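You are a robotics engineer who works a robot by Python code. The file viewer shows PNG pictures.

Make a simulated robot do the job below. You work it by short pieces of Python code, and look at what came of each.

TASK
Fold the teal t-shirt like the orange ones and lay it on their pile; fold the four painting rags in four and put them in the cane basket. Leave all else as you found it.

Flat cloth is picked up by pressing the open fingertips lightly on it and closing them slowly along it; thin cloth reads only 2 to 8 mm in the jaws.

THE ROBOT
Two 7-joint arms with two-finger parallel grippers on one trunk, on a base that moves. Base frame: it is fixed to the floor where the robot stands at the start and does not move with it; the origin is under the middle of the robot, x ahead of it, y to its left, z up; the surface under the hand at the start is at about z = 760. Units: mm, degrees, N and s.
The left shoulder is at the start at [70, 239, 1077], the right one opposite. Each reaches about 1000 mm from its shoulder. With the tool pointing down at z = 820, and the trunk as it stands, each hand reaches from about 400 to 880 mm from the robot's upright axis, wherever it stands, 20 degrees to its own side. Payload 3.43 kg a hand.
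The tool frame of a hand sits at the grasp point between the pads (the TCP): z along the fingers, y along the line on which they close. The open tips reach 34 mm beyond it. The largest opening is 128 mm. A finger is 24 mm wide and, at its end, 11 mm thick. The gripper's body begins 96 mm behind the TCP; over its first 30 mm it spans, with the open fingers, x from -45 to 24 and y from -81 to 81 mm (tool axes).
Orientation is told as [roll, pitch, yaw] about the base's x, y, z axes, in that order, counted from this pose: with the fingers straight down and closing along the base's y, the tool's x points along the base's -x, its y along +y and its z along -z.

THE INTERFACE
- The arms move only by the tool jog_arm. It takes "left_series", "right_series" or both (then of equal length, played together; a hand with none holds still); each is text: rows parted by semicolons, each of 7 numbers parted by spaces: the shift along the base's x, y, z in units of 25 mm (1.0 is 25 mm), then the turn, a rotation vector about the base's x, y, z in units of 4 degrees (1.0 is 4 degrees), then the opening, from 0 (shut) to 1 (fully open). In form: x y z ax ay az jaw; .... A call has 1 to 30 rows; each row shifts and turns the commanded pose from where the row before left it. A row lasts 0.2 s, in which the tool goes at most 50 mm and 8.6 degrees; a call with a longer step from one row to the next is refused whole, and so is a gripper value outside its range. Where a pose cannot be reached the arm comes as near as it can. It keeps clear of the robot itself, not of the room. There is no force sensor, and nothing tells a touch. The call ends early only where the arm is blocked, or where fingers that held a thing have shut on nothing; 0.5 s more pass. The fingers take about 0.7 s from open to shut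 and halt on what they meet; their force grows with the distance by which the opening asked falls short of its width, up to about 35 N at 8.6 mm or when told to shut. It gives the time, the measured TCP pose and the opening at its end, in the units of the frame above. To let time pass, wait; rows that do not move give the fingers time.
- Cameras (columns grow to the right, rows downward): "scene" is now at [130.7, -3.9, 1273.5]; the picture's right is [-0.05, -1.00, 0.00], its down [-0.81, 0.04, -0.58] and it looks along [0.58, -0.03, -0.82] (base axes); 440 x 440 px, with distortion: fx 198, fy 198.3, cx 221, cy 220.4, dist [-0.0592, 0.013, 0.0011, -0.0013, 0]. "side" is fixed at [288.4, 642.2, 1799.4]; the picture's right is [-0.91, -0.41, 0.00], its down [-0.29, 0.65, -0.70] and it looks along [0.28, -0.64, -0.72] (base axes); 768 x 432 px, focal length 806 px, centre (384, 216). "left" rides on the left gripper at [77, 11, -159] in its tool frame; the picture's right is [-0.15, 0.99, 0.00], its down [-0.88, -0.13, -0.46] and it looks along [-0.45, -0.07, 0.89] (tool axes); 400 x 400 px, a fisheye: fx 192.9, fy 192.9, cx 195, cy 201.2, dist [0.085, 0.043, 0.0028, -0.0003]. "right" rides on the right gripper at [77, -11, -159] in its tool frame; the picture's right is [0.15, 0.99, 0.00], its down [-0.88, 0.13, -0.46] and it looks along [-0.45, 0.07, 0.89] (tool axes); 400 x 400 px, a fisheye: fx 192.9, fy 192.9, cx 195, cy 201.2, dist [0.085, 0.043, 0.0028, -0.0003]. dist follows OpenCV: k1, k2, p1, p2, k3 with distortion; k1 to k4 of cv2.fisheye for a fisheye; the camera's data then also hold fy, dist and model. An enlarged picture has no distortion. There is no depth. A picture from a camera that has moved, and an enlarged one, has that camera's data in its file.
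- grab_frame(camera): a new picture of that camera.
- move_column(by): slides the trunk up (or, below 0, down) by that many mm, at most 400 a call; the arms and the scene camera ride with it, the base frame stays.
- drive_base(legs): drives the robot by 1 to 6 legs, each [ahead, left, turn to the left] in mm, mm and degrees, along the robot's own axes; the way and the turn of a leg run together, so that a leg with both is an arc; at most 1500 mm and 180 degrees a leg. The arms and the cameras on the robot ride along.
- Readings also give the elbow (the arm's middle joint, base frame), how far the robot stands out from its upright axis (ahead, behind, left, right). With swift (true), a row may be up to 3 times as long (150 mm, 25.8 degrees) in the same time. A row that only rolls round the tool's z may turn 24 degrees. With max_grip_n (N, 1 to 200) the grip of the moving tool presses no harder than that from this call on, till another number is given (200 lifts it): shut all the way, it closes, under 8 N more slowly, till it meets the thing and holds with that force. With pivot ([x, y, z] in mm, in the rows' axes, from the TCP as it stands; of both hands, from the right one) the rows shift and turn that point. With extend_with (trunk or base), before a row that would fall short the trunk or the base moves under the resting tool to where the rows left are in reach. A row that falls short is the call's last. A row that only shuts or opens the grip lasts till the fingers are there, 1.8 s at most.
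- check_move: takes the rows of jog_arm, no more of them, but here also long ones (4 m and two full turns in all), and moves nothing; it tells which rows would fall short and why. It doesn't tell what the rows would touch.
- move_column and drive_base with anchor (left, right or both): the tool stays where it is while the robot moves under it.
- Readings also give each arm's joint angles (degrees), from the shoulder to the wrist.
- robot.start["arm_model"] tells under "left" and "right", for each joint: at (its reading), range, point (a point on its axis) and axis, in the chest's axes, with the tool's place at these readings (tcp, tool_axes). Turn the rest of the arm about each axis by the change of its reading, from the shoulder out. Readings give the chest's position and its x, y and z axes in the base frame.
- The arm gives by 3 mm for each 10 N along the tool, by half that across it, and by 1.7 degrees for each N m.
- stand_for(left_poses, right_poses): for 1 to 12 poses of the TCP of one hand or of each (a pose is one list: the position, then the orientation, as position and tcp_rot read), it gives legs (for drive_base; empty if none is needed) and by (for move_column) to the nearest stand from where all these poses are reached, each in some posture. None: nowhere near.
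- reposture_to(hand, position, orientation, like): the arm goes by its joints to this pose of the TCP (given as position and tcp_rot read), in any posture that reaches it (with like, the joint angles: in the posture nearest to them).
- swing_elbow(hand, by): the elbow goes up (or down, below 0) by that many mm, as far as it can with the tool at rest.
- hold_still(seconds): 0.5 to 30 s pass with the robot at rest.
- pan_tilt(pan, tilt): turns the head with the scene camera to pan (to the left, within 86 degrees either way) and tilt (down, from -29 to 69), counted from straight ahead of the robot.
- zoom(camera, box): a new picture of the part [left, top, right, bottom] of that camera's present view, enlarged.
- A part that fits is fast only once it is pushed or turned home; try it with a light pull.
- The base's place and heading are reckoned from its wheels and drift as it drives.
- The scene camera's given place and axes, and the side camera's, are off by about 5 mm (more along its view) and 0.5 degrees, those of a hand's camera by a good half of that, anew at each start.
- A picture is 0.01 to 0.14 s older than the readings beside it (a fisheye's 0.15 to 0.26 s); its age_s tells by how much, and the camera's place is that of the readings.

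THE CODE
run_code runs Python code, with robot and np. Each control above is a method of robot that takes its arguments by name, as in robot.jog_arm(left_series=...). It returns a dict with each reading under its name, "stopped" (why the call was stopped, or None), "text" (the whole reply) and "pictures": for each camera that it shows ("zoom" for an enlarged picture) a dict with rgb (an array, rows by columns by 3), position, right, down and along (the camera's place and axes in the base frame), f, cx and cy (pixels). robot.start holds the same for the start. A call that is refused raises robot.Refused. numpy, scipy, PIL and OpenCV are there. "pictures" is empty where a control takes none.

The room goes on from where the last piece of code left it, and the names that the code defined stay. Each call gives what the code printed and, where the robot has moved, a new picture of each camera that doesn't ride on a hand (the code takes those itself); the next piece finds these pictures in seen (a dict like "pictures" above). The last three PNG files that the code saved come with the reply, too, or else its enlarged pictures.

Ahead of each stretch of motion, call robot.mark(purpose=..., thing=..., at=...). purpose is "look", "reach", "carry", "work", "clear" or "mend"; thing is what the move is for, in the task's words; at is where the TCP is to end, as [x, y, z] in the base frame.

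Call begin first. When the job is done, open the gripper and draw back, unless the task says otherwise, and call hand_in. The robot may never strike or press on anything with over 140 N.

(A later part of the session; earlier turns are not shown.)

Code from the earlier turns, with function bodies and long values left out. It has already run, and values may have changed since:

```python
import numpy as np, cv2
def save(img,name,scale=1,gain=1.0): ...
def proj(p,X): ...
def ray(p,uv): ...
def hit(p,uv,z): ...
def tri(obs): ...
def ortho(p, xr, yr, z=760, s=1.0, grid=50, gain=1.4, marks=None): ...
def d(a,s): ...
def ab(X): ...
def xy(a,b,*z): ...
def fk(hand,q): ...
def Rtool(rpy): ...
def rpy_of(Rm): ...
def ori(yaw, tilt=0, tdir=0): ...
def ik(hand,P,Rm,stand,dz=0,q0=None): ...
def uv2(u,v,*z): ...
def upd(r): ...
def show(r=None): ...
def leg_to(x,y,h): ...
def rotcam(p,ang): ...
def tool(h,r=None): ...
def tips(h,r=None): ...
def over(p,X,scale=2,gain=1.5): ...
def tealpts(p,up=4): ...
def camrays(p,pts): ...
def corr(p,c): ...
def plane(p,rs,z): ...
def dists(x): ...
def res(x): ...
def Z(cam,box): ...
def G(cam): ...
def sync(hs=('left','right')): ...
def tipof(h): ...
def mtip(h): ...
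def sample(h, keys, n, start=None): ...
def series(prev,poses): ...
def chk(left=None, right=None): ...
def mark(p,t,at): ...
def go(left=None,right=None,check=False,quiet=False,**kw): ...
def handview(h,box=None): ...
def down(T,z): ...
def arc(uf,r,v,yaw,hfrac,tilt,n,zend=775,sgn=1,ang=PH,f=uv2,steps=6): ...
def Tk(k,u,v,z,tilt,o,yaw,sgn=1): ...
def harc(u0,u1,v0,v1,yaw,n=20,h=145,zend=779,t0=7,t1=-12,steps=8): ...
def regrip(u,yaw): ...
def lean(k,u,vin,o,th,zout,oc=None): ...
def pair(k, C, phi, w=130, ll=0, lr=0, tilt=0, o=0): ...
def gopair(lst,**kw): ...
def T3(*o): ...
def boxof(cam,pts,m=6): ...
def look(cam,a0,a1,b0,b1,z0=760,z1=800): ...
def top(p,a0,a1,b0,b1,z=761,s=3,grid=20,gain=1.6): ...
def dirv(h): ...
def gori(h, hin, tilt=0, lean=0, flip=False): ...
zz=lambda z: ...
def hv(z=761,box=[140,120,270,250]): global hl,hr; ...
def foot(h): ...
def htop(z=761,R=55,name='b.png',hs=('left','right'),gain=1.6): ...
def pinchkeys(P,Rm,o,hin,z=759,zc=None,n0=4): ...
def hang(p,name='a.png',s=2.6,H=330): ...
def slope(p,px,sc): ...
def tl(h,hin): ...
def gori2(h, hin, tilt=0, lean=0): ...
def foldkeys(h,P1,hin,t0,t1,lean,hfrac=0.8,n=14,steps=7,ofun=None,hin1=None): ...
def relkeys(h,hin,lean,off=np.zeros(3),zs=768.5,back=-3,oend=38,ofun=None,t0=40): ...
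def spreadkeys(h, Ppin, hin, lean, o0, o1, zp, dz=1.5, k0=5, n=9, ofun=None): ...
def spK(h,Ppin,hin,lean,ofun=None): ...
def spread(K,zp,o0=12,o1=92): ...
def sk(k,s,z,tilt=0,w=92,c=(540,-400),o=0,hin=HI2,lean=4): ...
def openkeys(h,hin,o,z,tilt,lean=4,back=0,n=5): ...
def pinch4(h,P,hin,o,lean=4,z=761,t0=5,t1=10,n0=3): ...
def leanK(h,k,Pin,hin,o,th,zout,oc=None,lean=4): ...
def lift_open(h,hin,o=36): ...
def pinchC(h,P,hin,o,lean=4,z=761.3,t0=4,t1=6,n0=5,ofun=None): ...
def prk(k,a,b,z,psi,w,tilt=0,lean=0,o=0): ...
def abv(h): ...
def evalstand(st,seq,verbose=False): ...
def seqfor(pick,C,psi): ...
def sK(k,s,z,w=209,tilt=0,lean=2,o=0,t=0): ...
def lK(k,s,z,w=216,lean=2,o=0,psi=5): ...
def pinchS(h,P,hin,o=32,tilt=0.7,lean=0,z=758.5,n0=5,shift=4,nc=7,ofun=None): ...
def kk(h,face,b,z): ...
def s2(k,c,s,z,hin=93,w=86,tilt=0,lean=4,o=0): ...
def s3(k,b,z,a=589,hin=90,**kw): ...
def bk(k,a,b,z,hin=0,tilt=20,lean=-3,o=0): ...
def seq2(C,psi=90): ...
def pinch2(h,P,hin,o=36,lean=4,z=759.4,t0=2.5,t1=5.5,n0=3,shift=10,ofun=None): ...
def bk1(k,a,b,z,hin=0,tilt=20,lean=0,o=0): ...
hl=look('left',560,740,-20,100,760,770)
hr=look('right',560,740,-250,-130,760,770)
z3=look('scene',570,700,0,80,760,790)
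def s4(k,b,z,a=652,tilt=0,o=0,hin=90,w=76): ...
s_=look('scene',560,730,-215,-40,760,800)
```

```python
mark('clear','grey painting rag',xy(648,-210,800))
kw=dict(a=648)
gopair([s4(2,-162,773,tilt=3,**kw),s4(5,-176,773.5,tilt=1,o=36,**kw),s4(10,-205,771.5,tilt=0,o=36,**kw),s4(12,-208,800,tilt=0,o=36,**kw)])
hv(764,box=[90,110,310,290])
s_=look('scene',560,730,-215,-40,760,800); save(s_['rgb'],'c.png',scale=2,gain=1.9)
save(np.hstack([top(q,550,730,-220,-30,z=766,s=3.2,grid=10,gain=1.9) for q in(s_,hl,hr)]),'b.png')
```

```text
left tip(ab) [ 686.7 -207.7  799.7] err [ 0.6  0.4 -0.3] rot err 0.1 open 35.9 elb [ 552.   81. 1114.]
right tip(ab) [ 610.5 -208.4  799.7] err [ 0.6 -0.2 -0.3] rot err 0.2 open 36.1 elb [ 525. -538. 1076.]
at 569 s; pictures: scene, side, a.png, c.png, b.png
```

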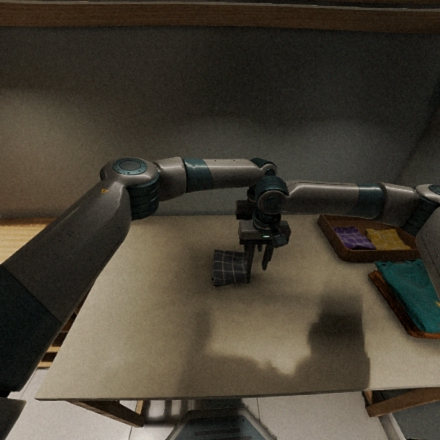

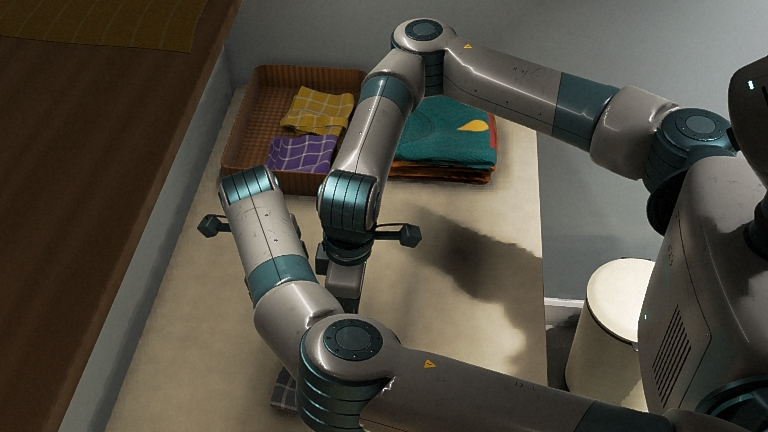

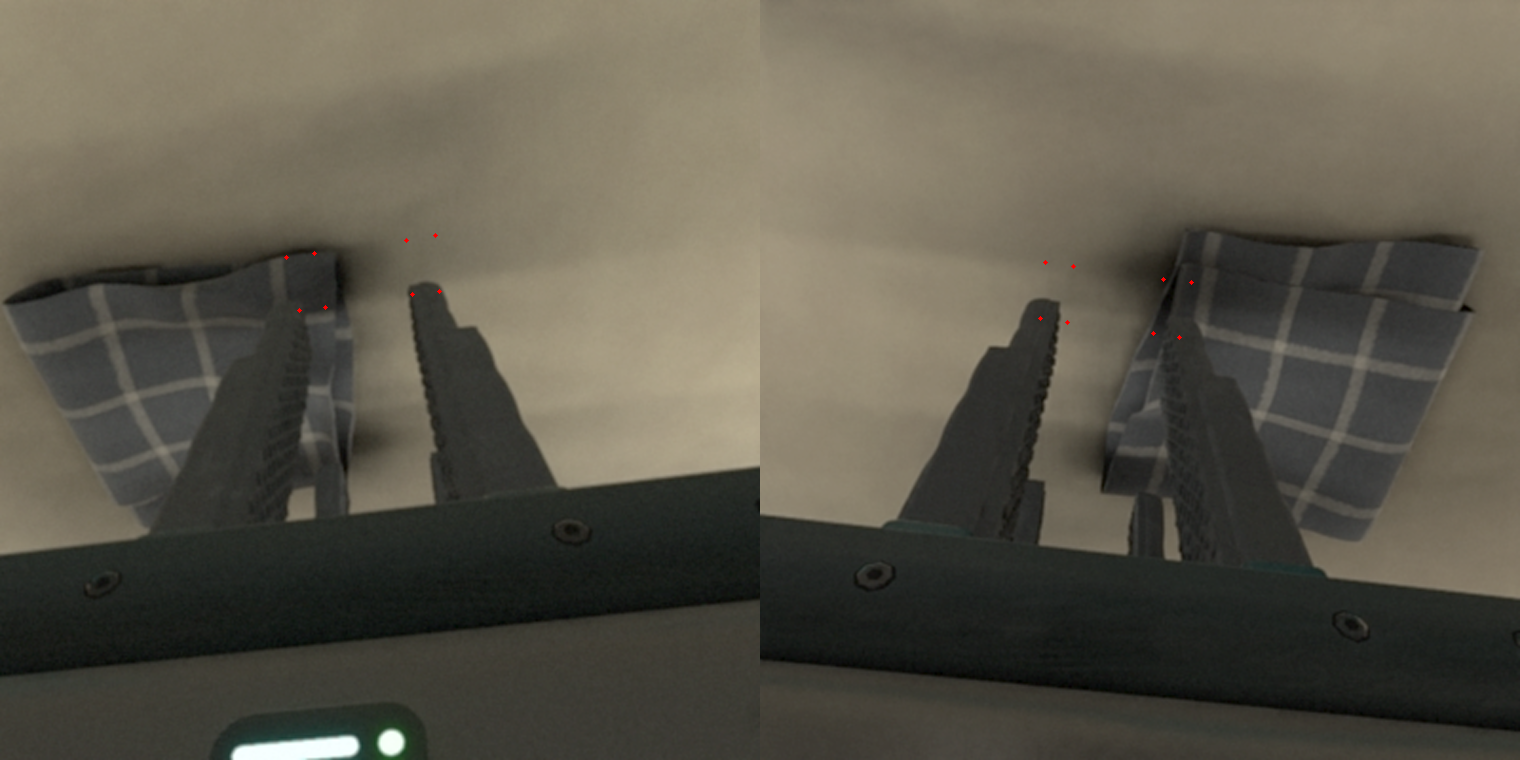

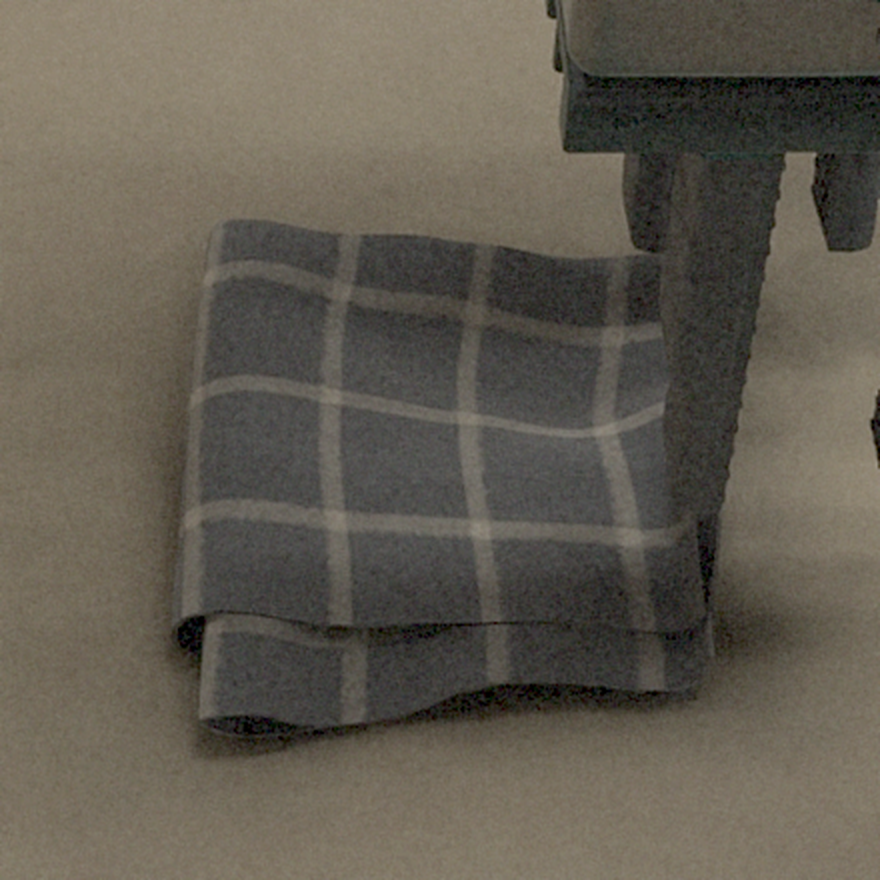

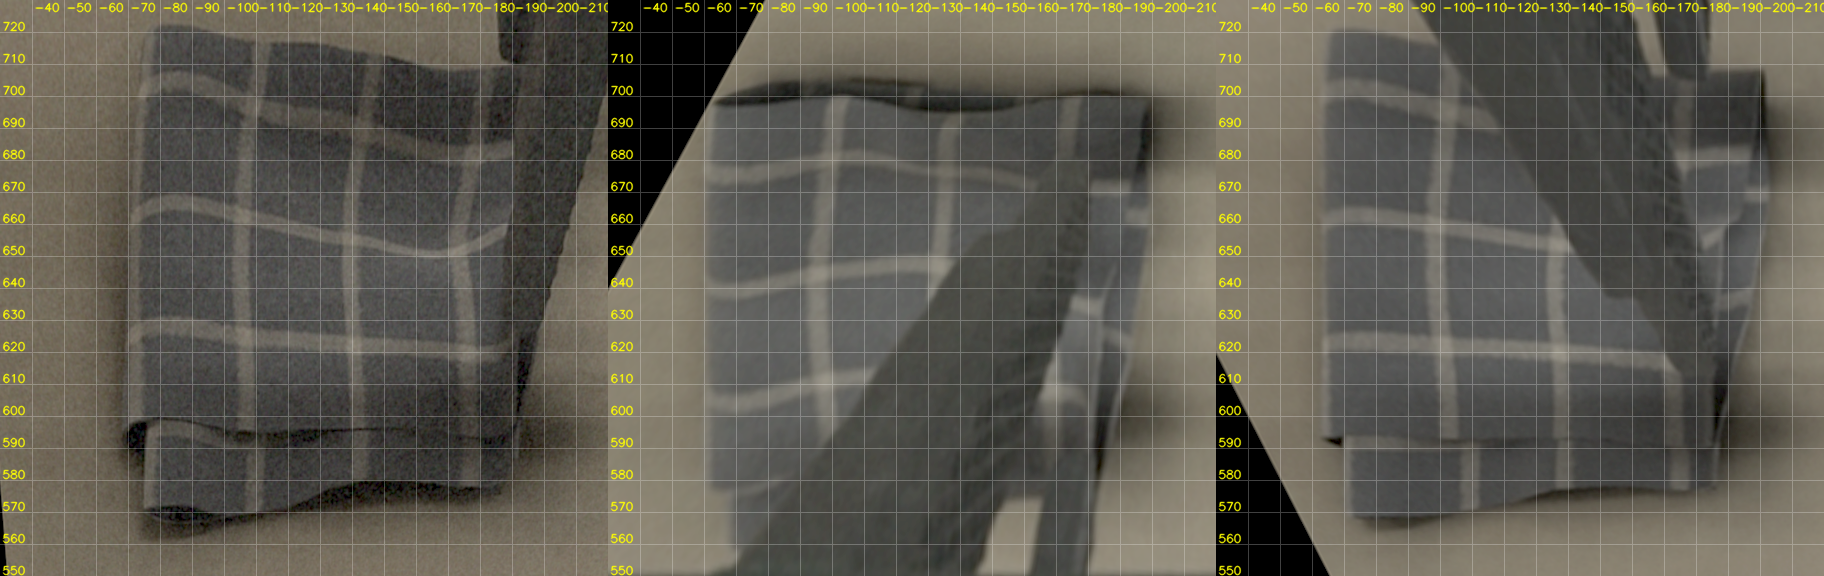

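```python
mark('reach','grey painting rag',xy(637,-81,800))
go(left=[(3,xy(712,-160,830),None,40),(14,xy(660,190,915),gori('left',130,0,0),60)],
   right=[(4,xy(611,-178,816),None,48),(11,xy(636,-82,801),gori2('right',-90,4,0),48),(14,None,None,48)])
hv(764,box=[110,110,290,280]); htop(765,R=70,hs=('right',),gain=1.8)
s_=look('scene',560,730,-215,-40,760,800); save(s_['rgb'],'c.png',scale=2,gain=1.9)
```

```text
left tip(ab) [659.7 189.5 914.7] err [-0.1 -0.5 -0.3] rot err 0.3 open 59.9 elb [ 427.  437. 1196.]
right tip(ab) [635.9 -82.2 801.4] err [-0.  -0.2  0.4] rot err 0.1 open 48.1 elb [ 574. -397. 1078.]
at 573 s; pictures: scene, side, a.png, b.png, c.png
```

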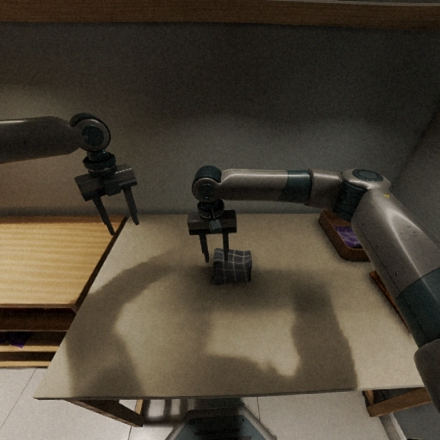

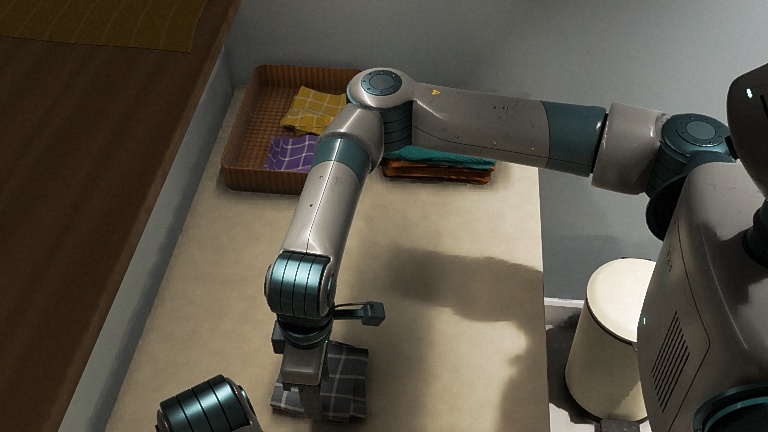

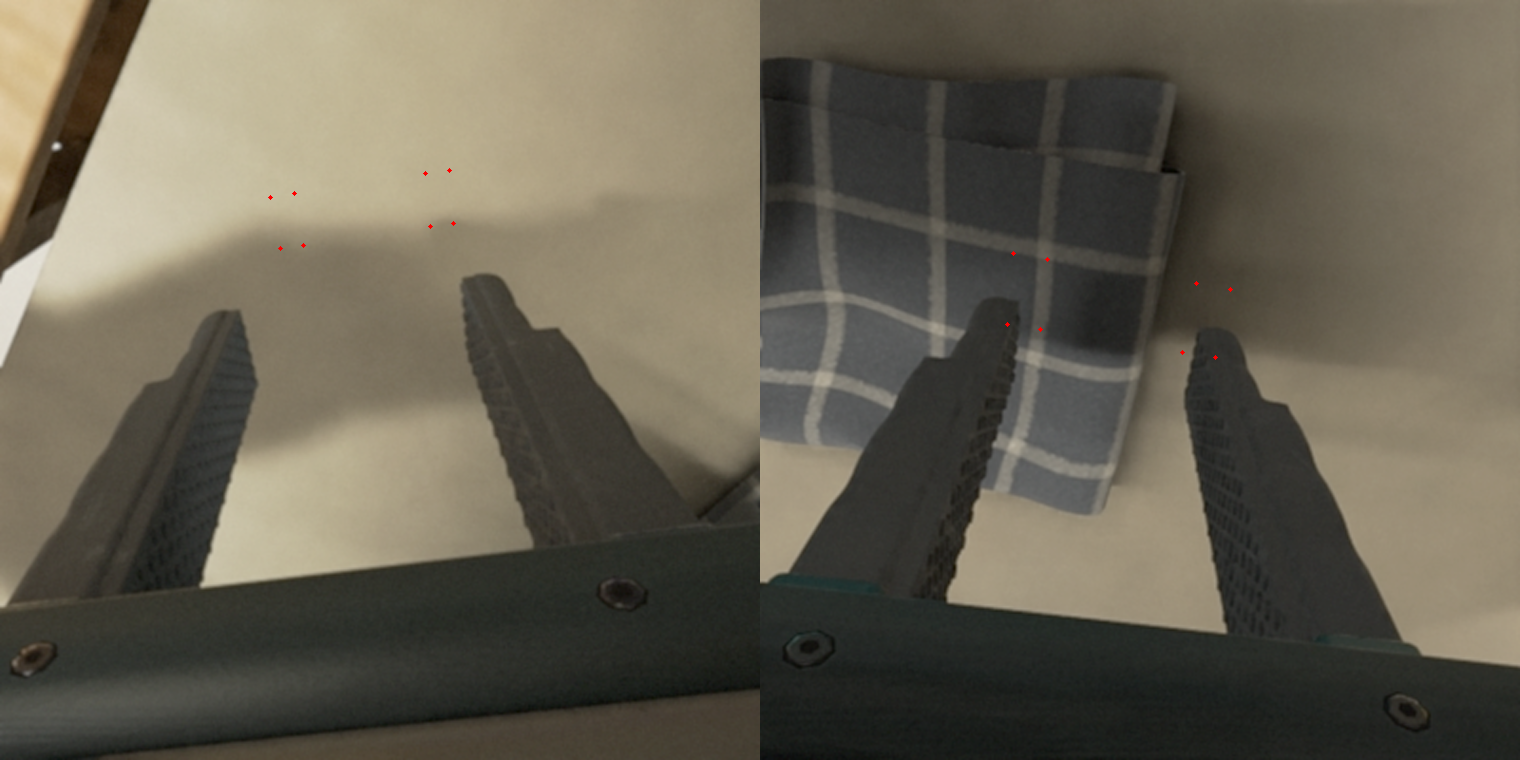

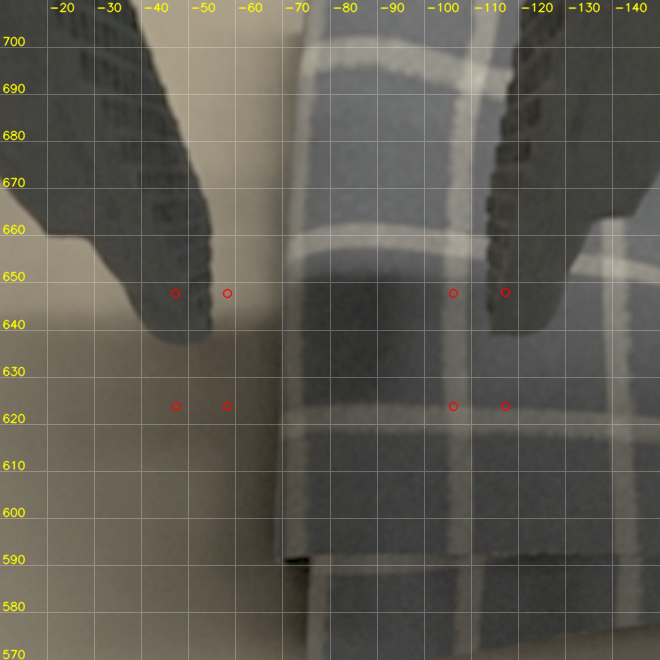

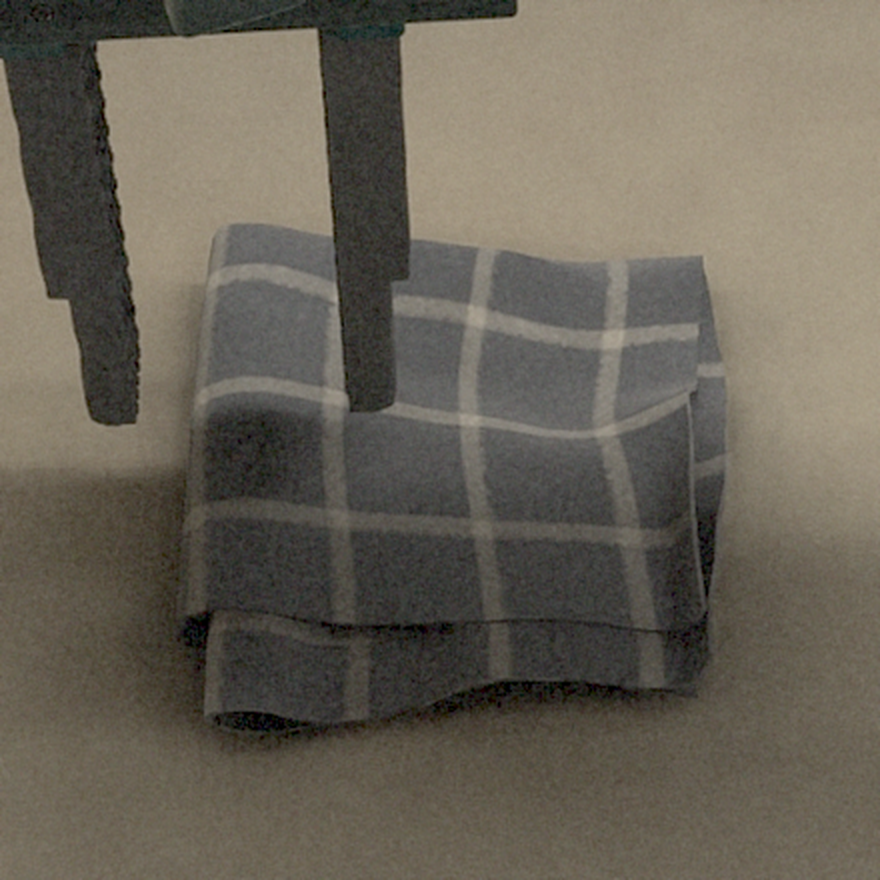

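```python
mark('reach','grey painting rag',xy(640,-108,761))
r=go(right=pinchC('right',xy(640,-89),-91,48,lean=0,n0=4,z=761.0))
if r['right_opening']>1.5:
    mark('carry','grey painting rag',xy(642,-155,895))
    go(right=[(3,xy(640,-114,800),None,0),(8,xy(642,-155,895),gori2('right',-82,10,0),0)])
hv(764,box=[110,100,290,280])
s_=look('scene',560,720,-215,-90,760,900); save(s_['rgb'],'c.png',scale=2,gain=1.9)
sd=look('side',560,720,-215,-90,760,900); save(sd['rgb'],'b.png',1.3,1.7)
```

```text
right tip(ab) [ 639.3 -106.7  763.6] err [-0.8  1.1  2.1] rot err 0.2 open 7.6 elb [ 570. -412. 1055.]
right tip(ab) [ 642.3 -156.1  895.7] err [ 0.6 -1.   0.7] rot err 0.2 open 4.3 elb [ 556. -440. 1159.]
at 580 s; pictures: scene, side, a.png, c.png, b.png
```

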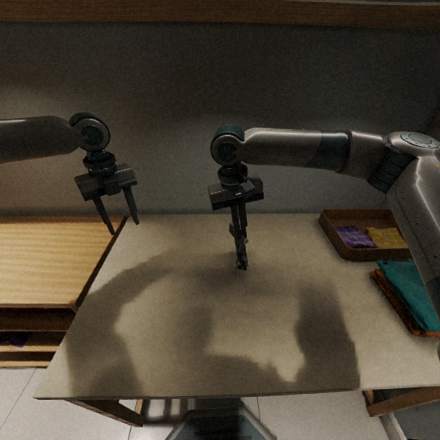

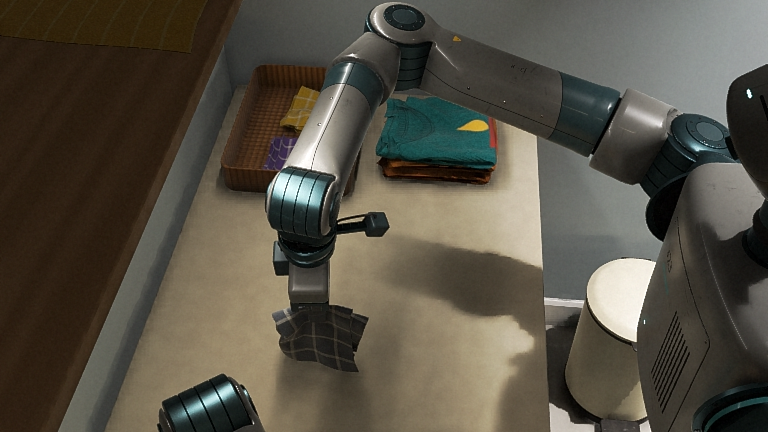

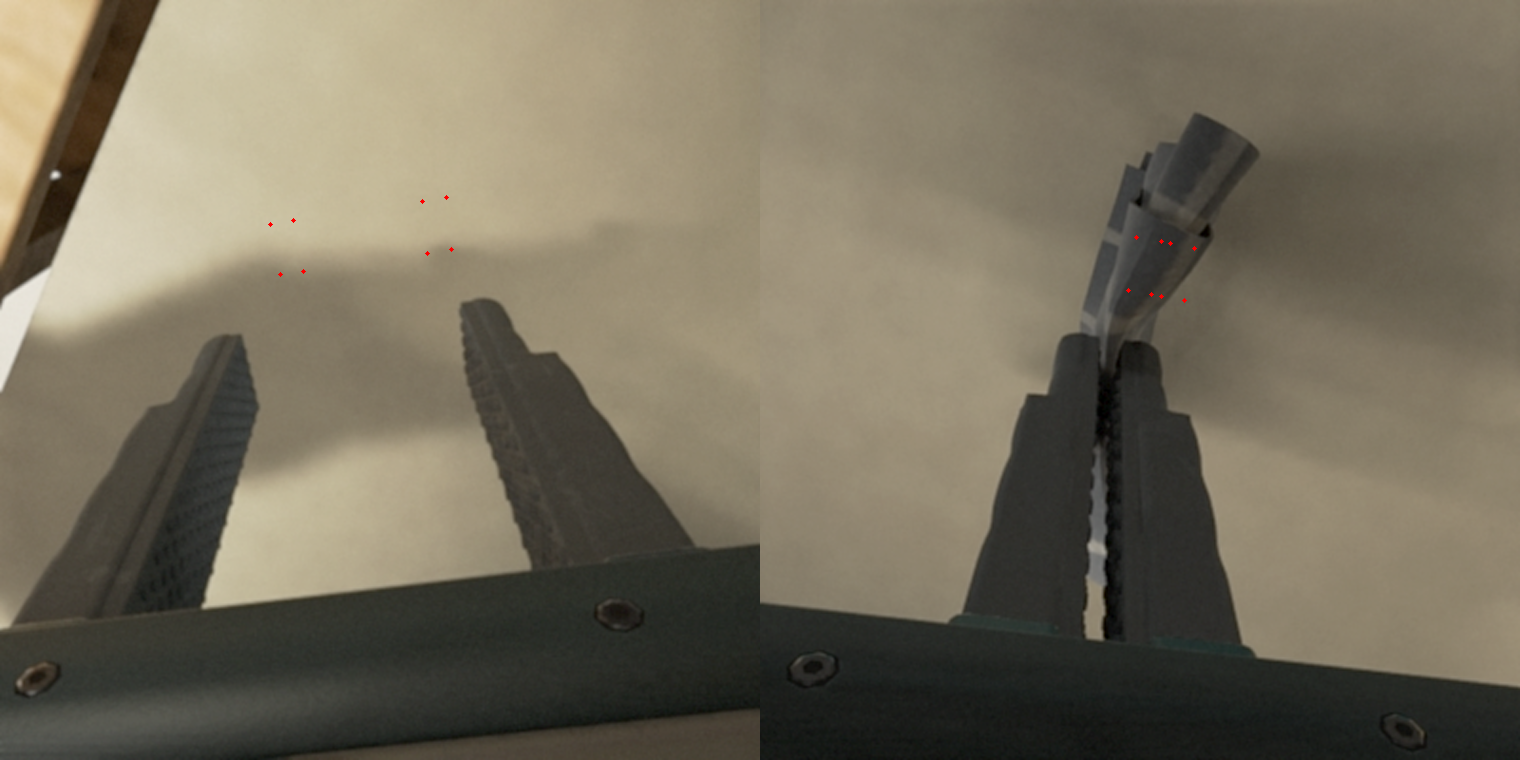

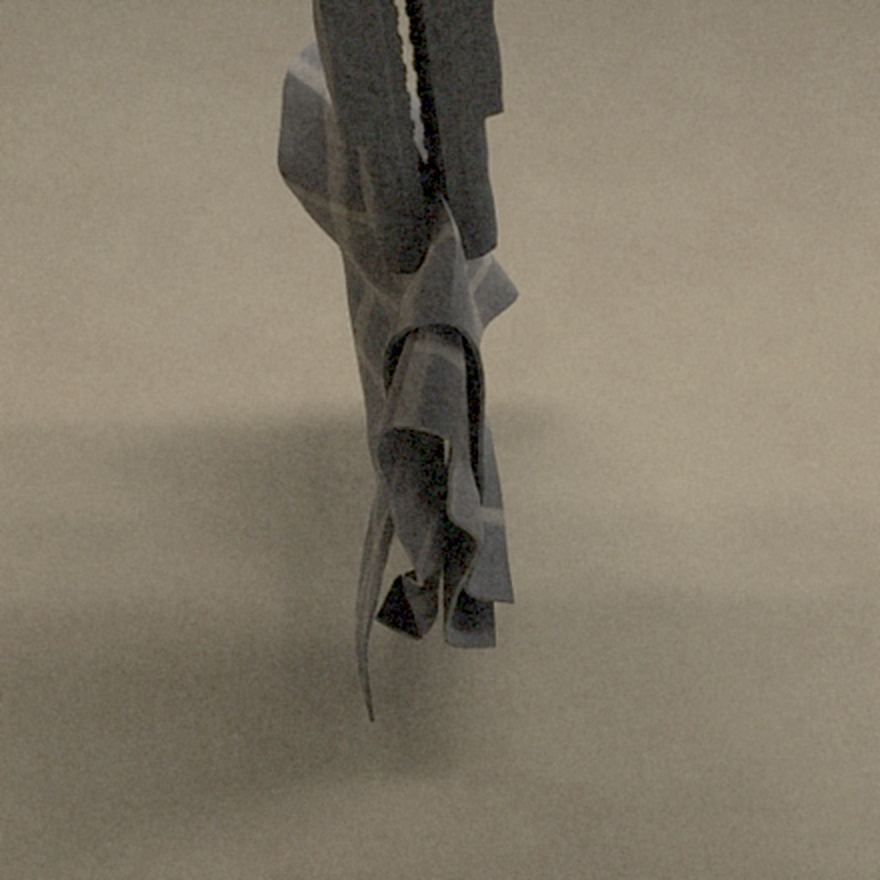

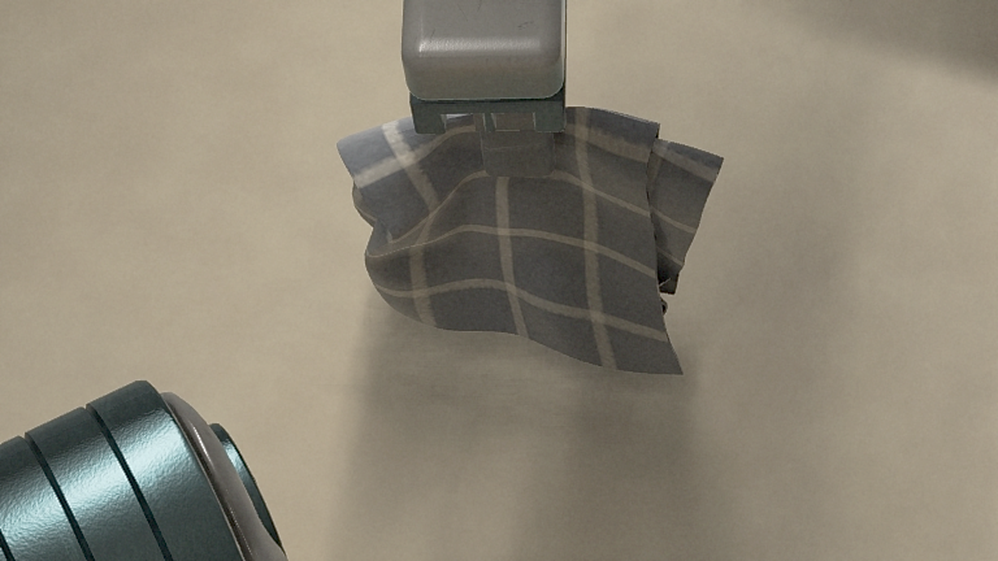

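```python
mark('carry','grey painting rag',xy(722,-750,790))
ks=[bk(5,655,-290,955,-58,12,0),bk(11,712,-530,975,-25,16,-2),bk(17,820,-735,962,-2,22),bk(20,838,-750,922,0,22)]
go(right=ks)
sd=look('side',640,880,-840,-560,760,930); save(sd['rgb'],'b.png',1.3,1.5)
hr=Z('right',[60,40,340,300]); save(hr['rgb'],'a.png',2,1.4)
s_=look('scene',640,880,-840,-600,760,930)
save(np.hstack([top(hr,640,900,-870,-600,z=772,s=3,gain=1.8),cv2.resize(np.clip(255*(s_['rgb']/255.)**(1/1.9),0,255).astype(np.uint8),(780,780))]),'c.png')
```

```text
right tip(ab) [ 838.4 -750.3  922.5] err [ 0.5 -0.2  0.5] rot err 0.2 open 4.1 elb [ 406. -669. 1119.]
at 585 s; pictures: scene, side, b.png, a.png, c.png
```

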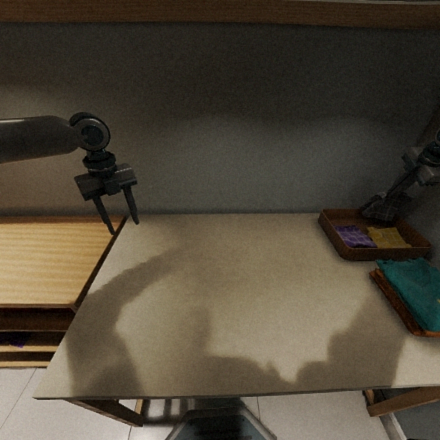

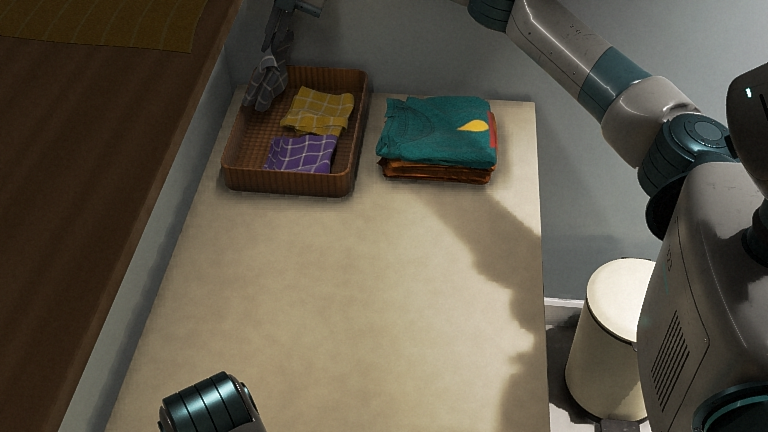

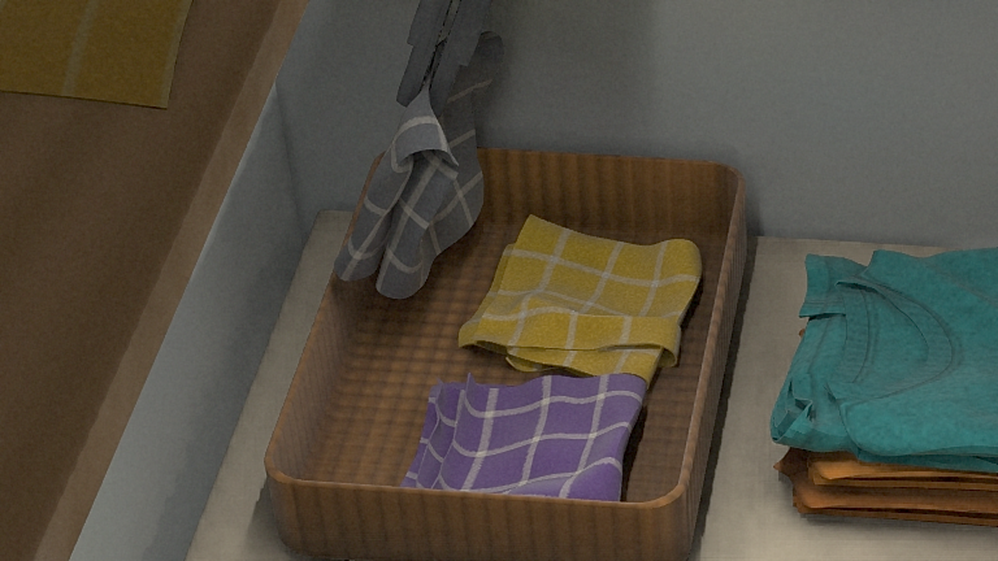

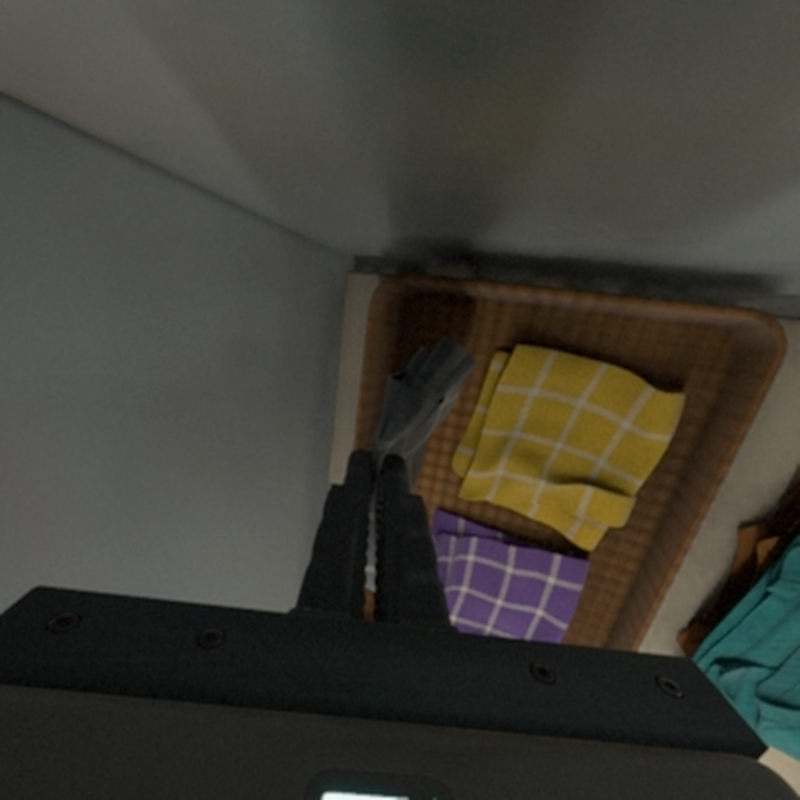

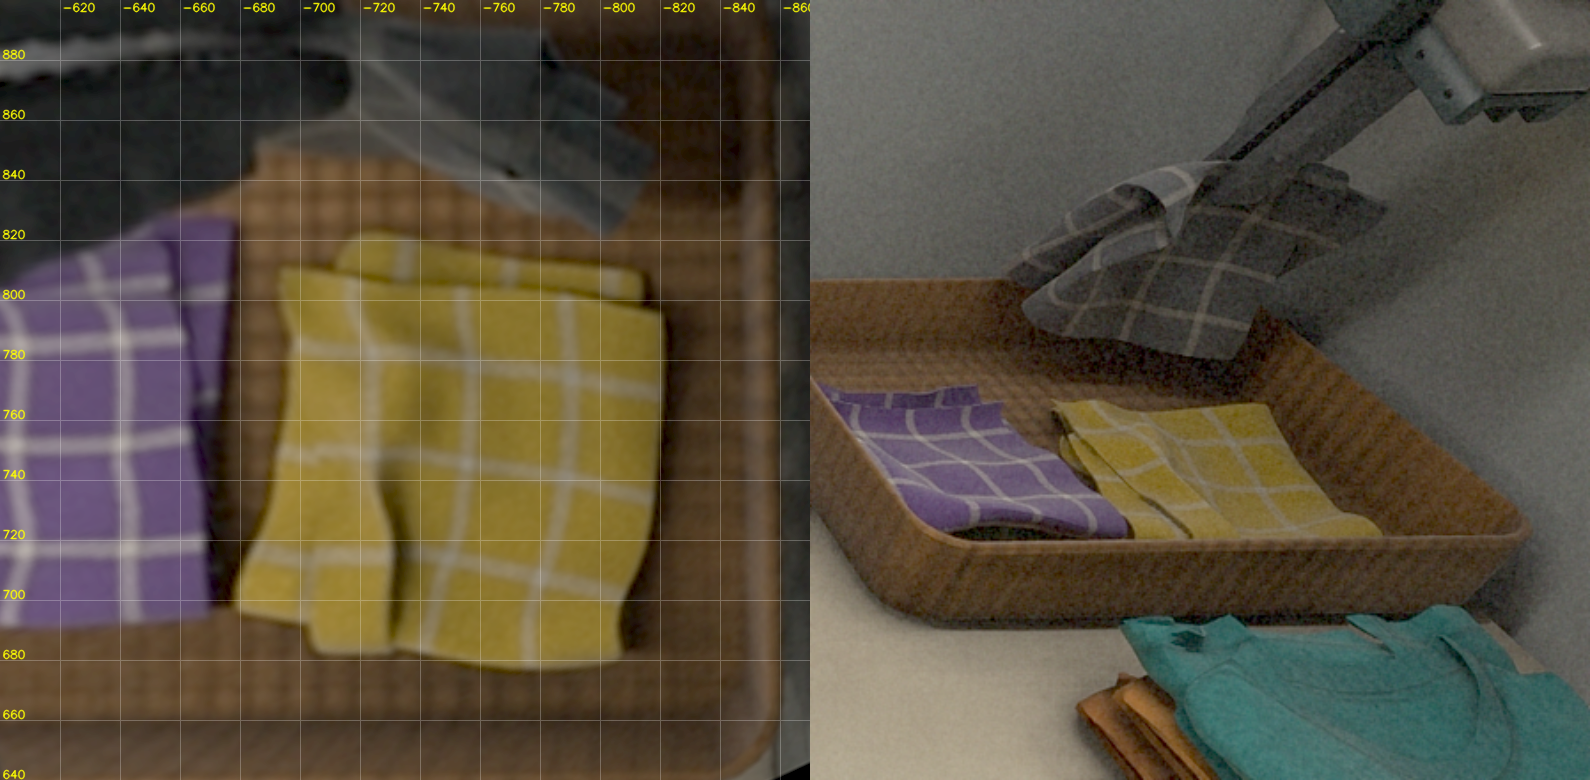

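```python
go(right=[bk(3,828,-751,902,0,24),bk(5,818,-751,881,0,25),bk(8,778,-751,856,0,27),bk(11,743,-751,822,0,27),bk(15,717,-751,791,0,24)])
sd=look('side',640,880,-840,-620,760,830); save(sd['rgb'],'b.png',1.3,1.7)
hr=Z('right',[60,60,300,300]); save(hr['rgb'],'a.png',2,1.7)
s_=look('scene',640,880,-840,-620,760,830); save(s_['rgb'],'c.png',2,2.0)
```

```text
right tip(ab) [ 716.4 -751.4  791.4] err [-0.4 -0.6  0.4] rot err 0.1 open 4.1 elb [ 267. -741. 1068.]
at 590 s; pictures: scene, side, b.png, a.png, c.png
```

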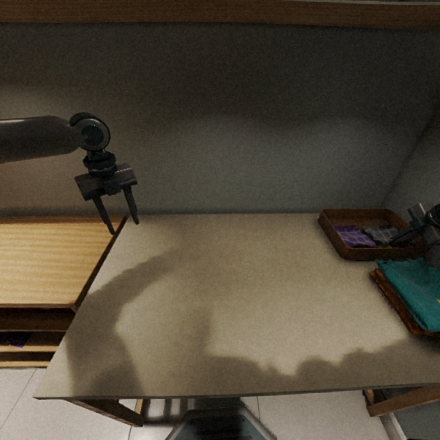

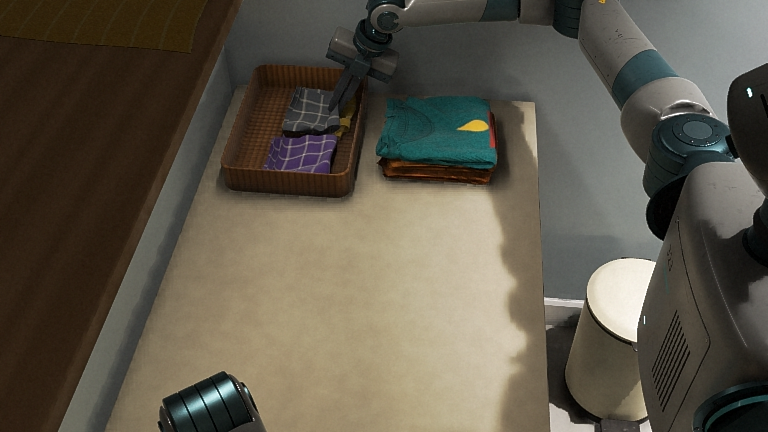

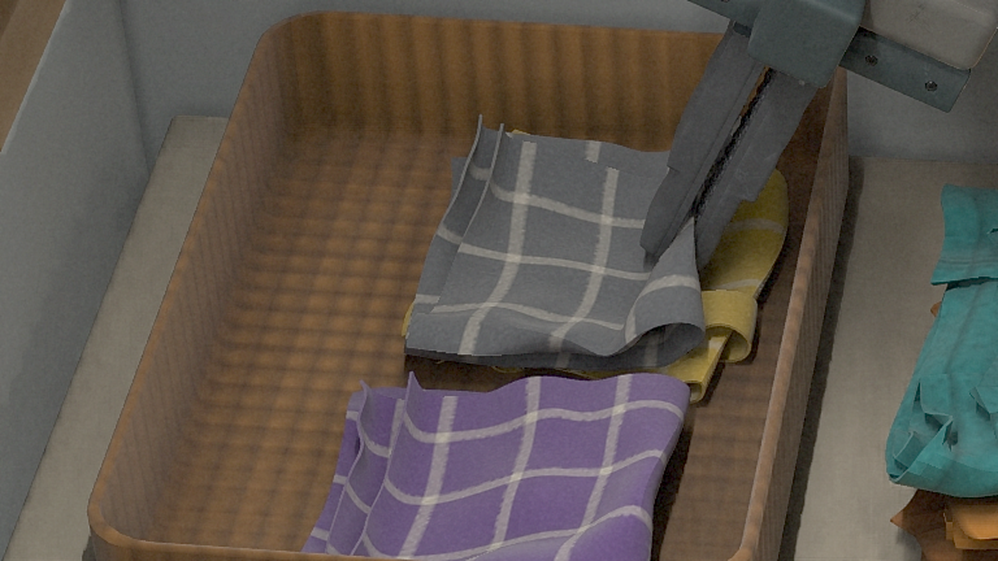

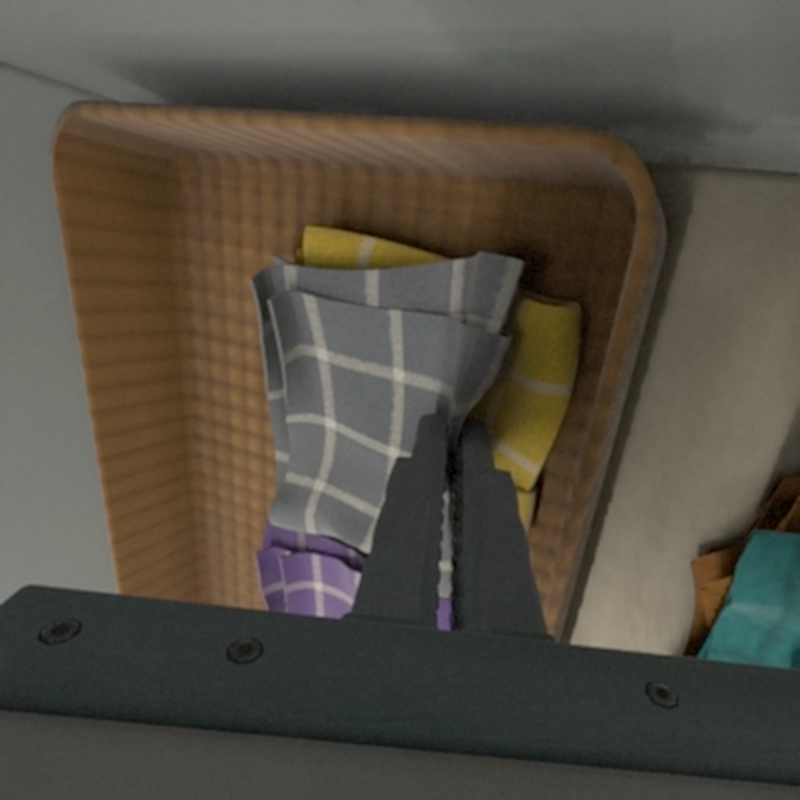

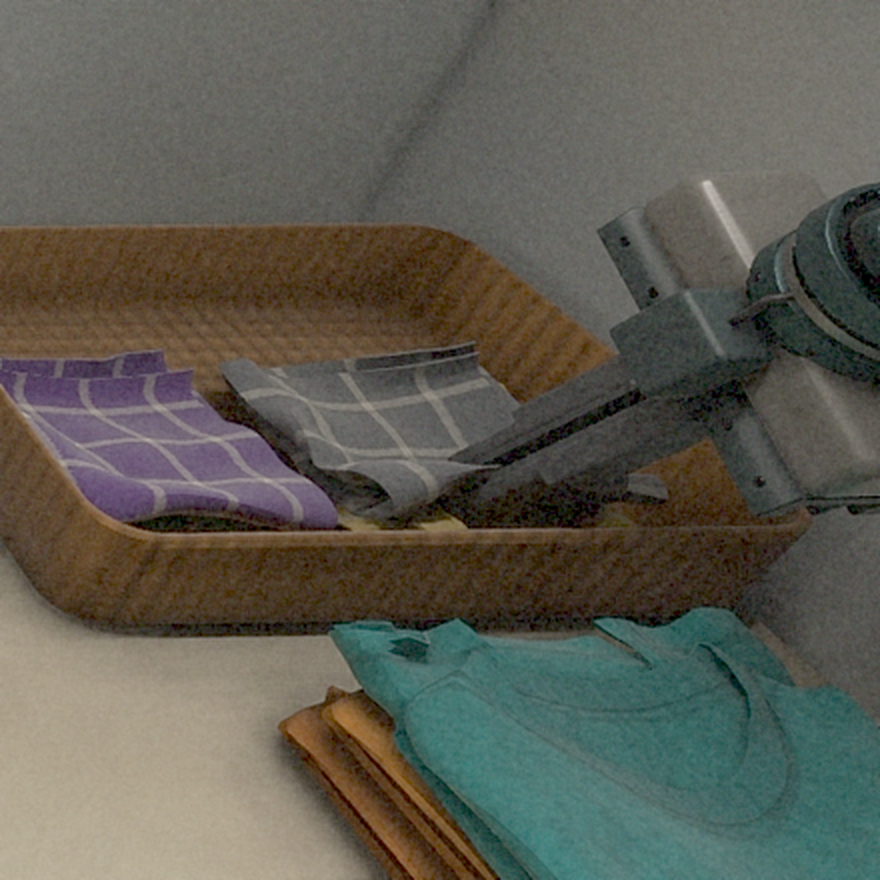

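```python
mark('clear','grey painting rag',xy(680,-660,940))
go(right=[bk(4,703,-751,788,0,8,o=28),bk(7,696,-751,797,0,6,o=28),bk(10,700,-749,865,0,8,o=28),bk(14,680,-660,940,-15,8,o=45)])
sd=look('side',640,880,-840,-520,760,830); save(sd['rgb'],'b.png',1.3,1.7)
hr=look('right',640,880,-840,-520,760,830); save(top(hr,640,880,-850,-510,z=778,s=3,gain=1.8),'a.png')
s_=look('scene',640,880,-840,-520,760,830); save(s_['rgb'],'c.png',2,2.0)
```

```text
right tip(ab) [ 680.  -660.4  940.8] err [ 0.1 -0.4  0.8] rot err 0.2 open 44.6 elb [ 327. -717. 1120.]
at 593 s; pictures: scene, side, b.png, a.png, c.png
```

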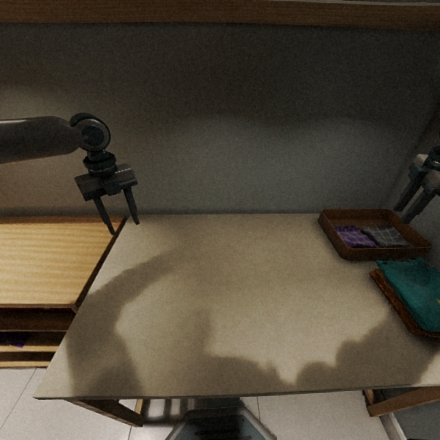

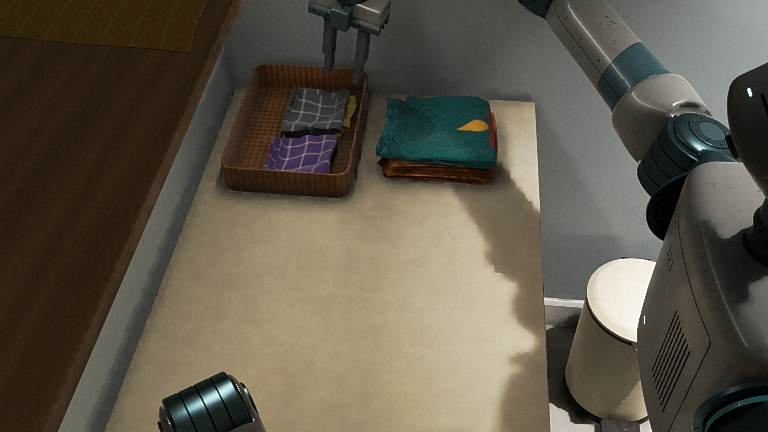

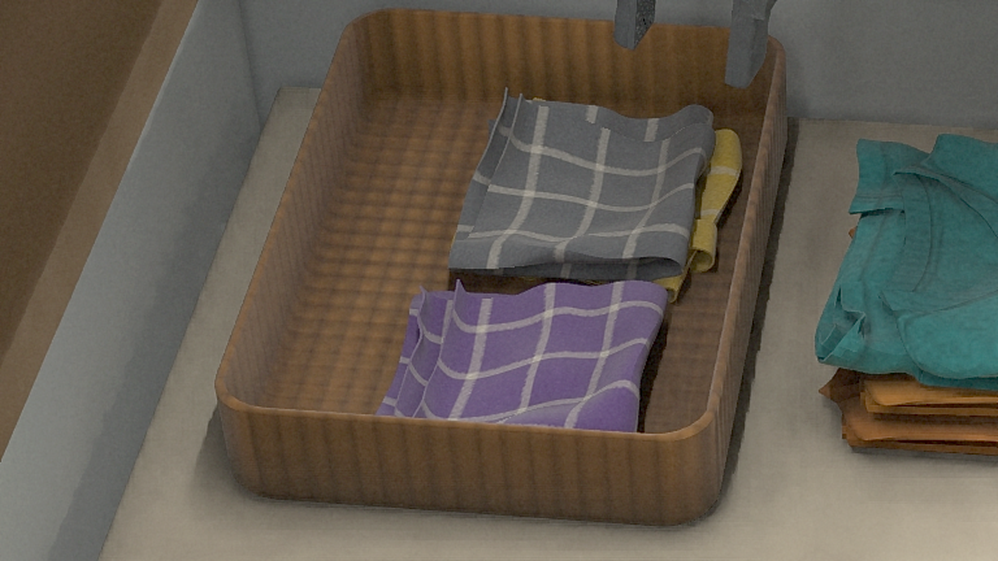

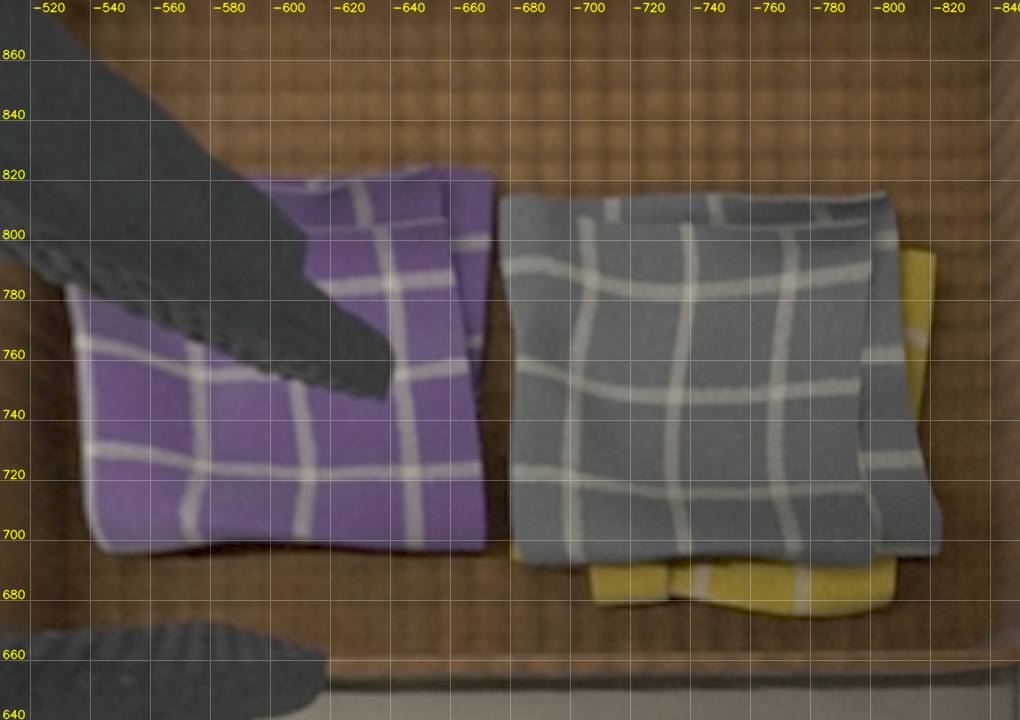

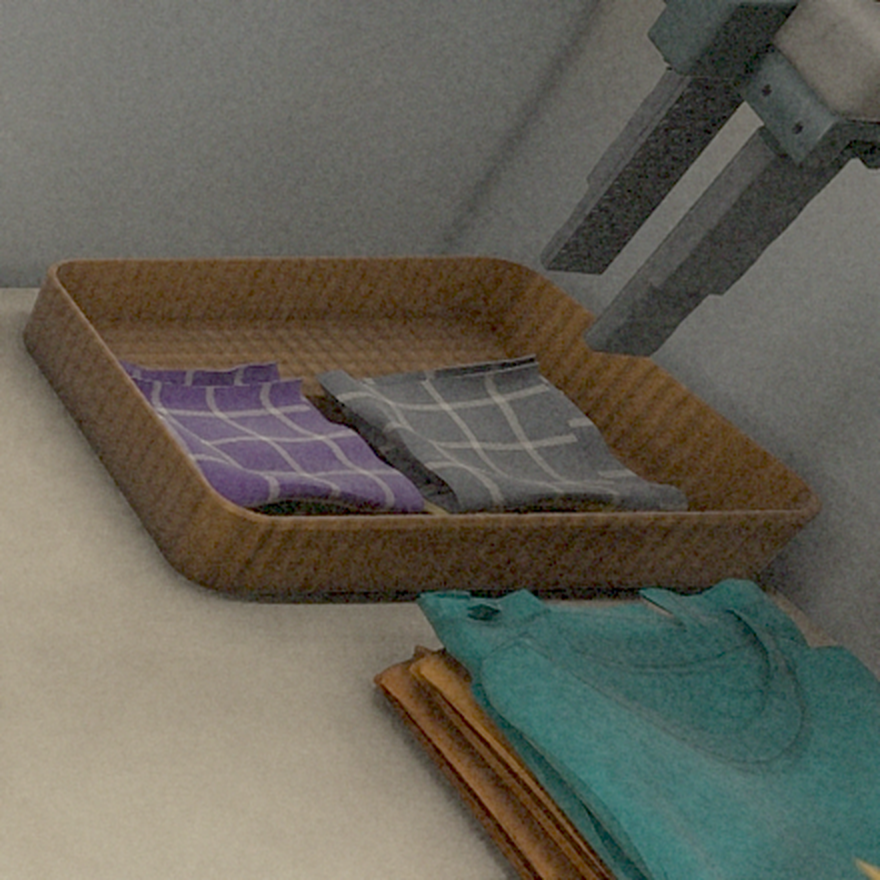

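```python
mark('clear','hands',xy(540,-340,965))
go(right=[(10,xy(540,-340,965),gori2('right',-15,0,0),100)],left=[(10,xy(545,180,965),gori('left',150,0,0),100)])
now=G('side'); st=robot.start['pictures']['side']
save(np.vstack([st['rgb'],now['rgb']]),'a.png',1.5,1.3)
sd=look('side',360,880,-850,-520,760,840); save(sd['rgb'],'b.png',1.6,1.5)
s_=look('scene',360,880,-850,-520,760,840); save(s_['rgb'],'c.png',2.2,1.9)
```

```text
left tip(ab) [545.6 179.5 964.5] err [ 0.7 -0.3 -0.5] rot err 0.3 open 100.0 elb [ 371.  471. 1229.]
right tip(ab) [ 540.7 -340.5  965.6] err [ 0.8 -0.3  0.6] rot err 0.2 open 99.6 elb [ 419. -650. 1168.]
at 597 s; pictures: scene, side, a.png, b.png, c.png
```

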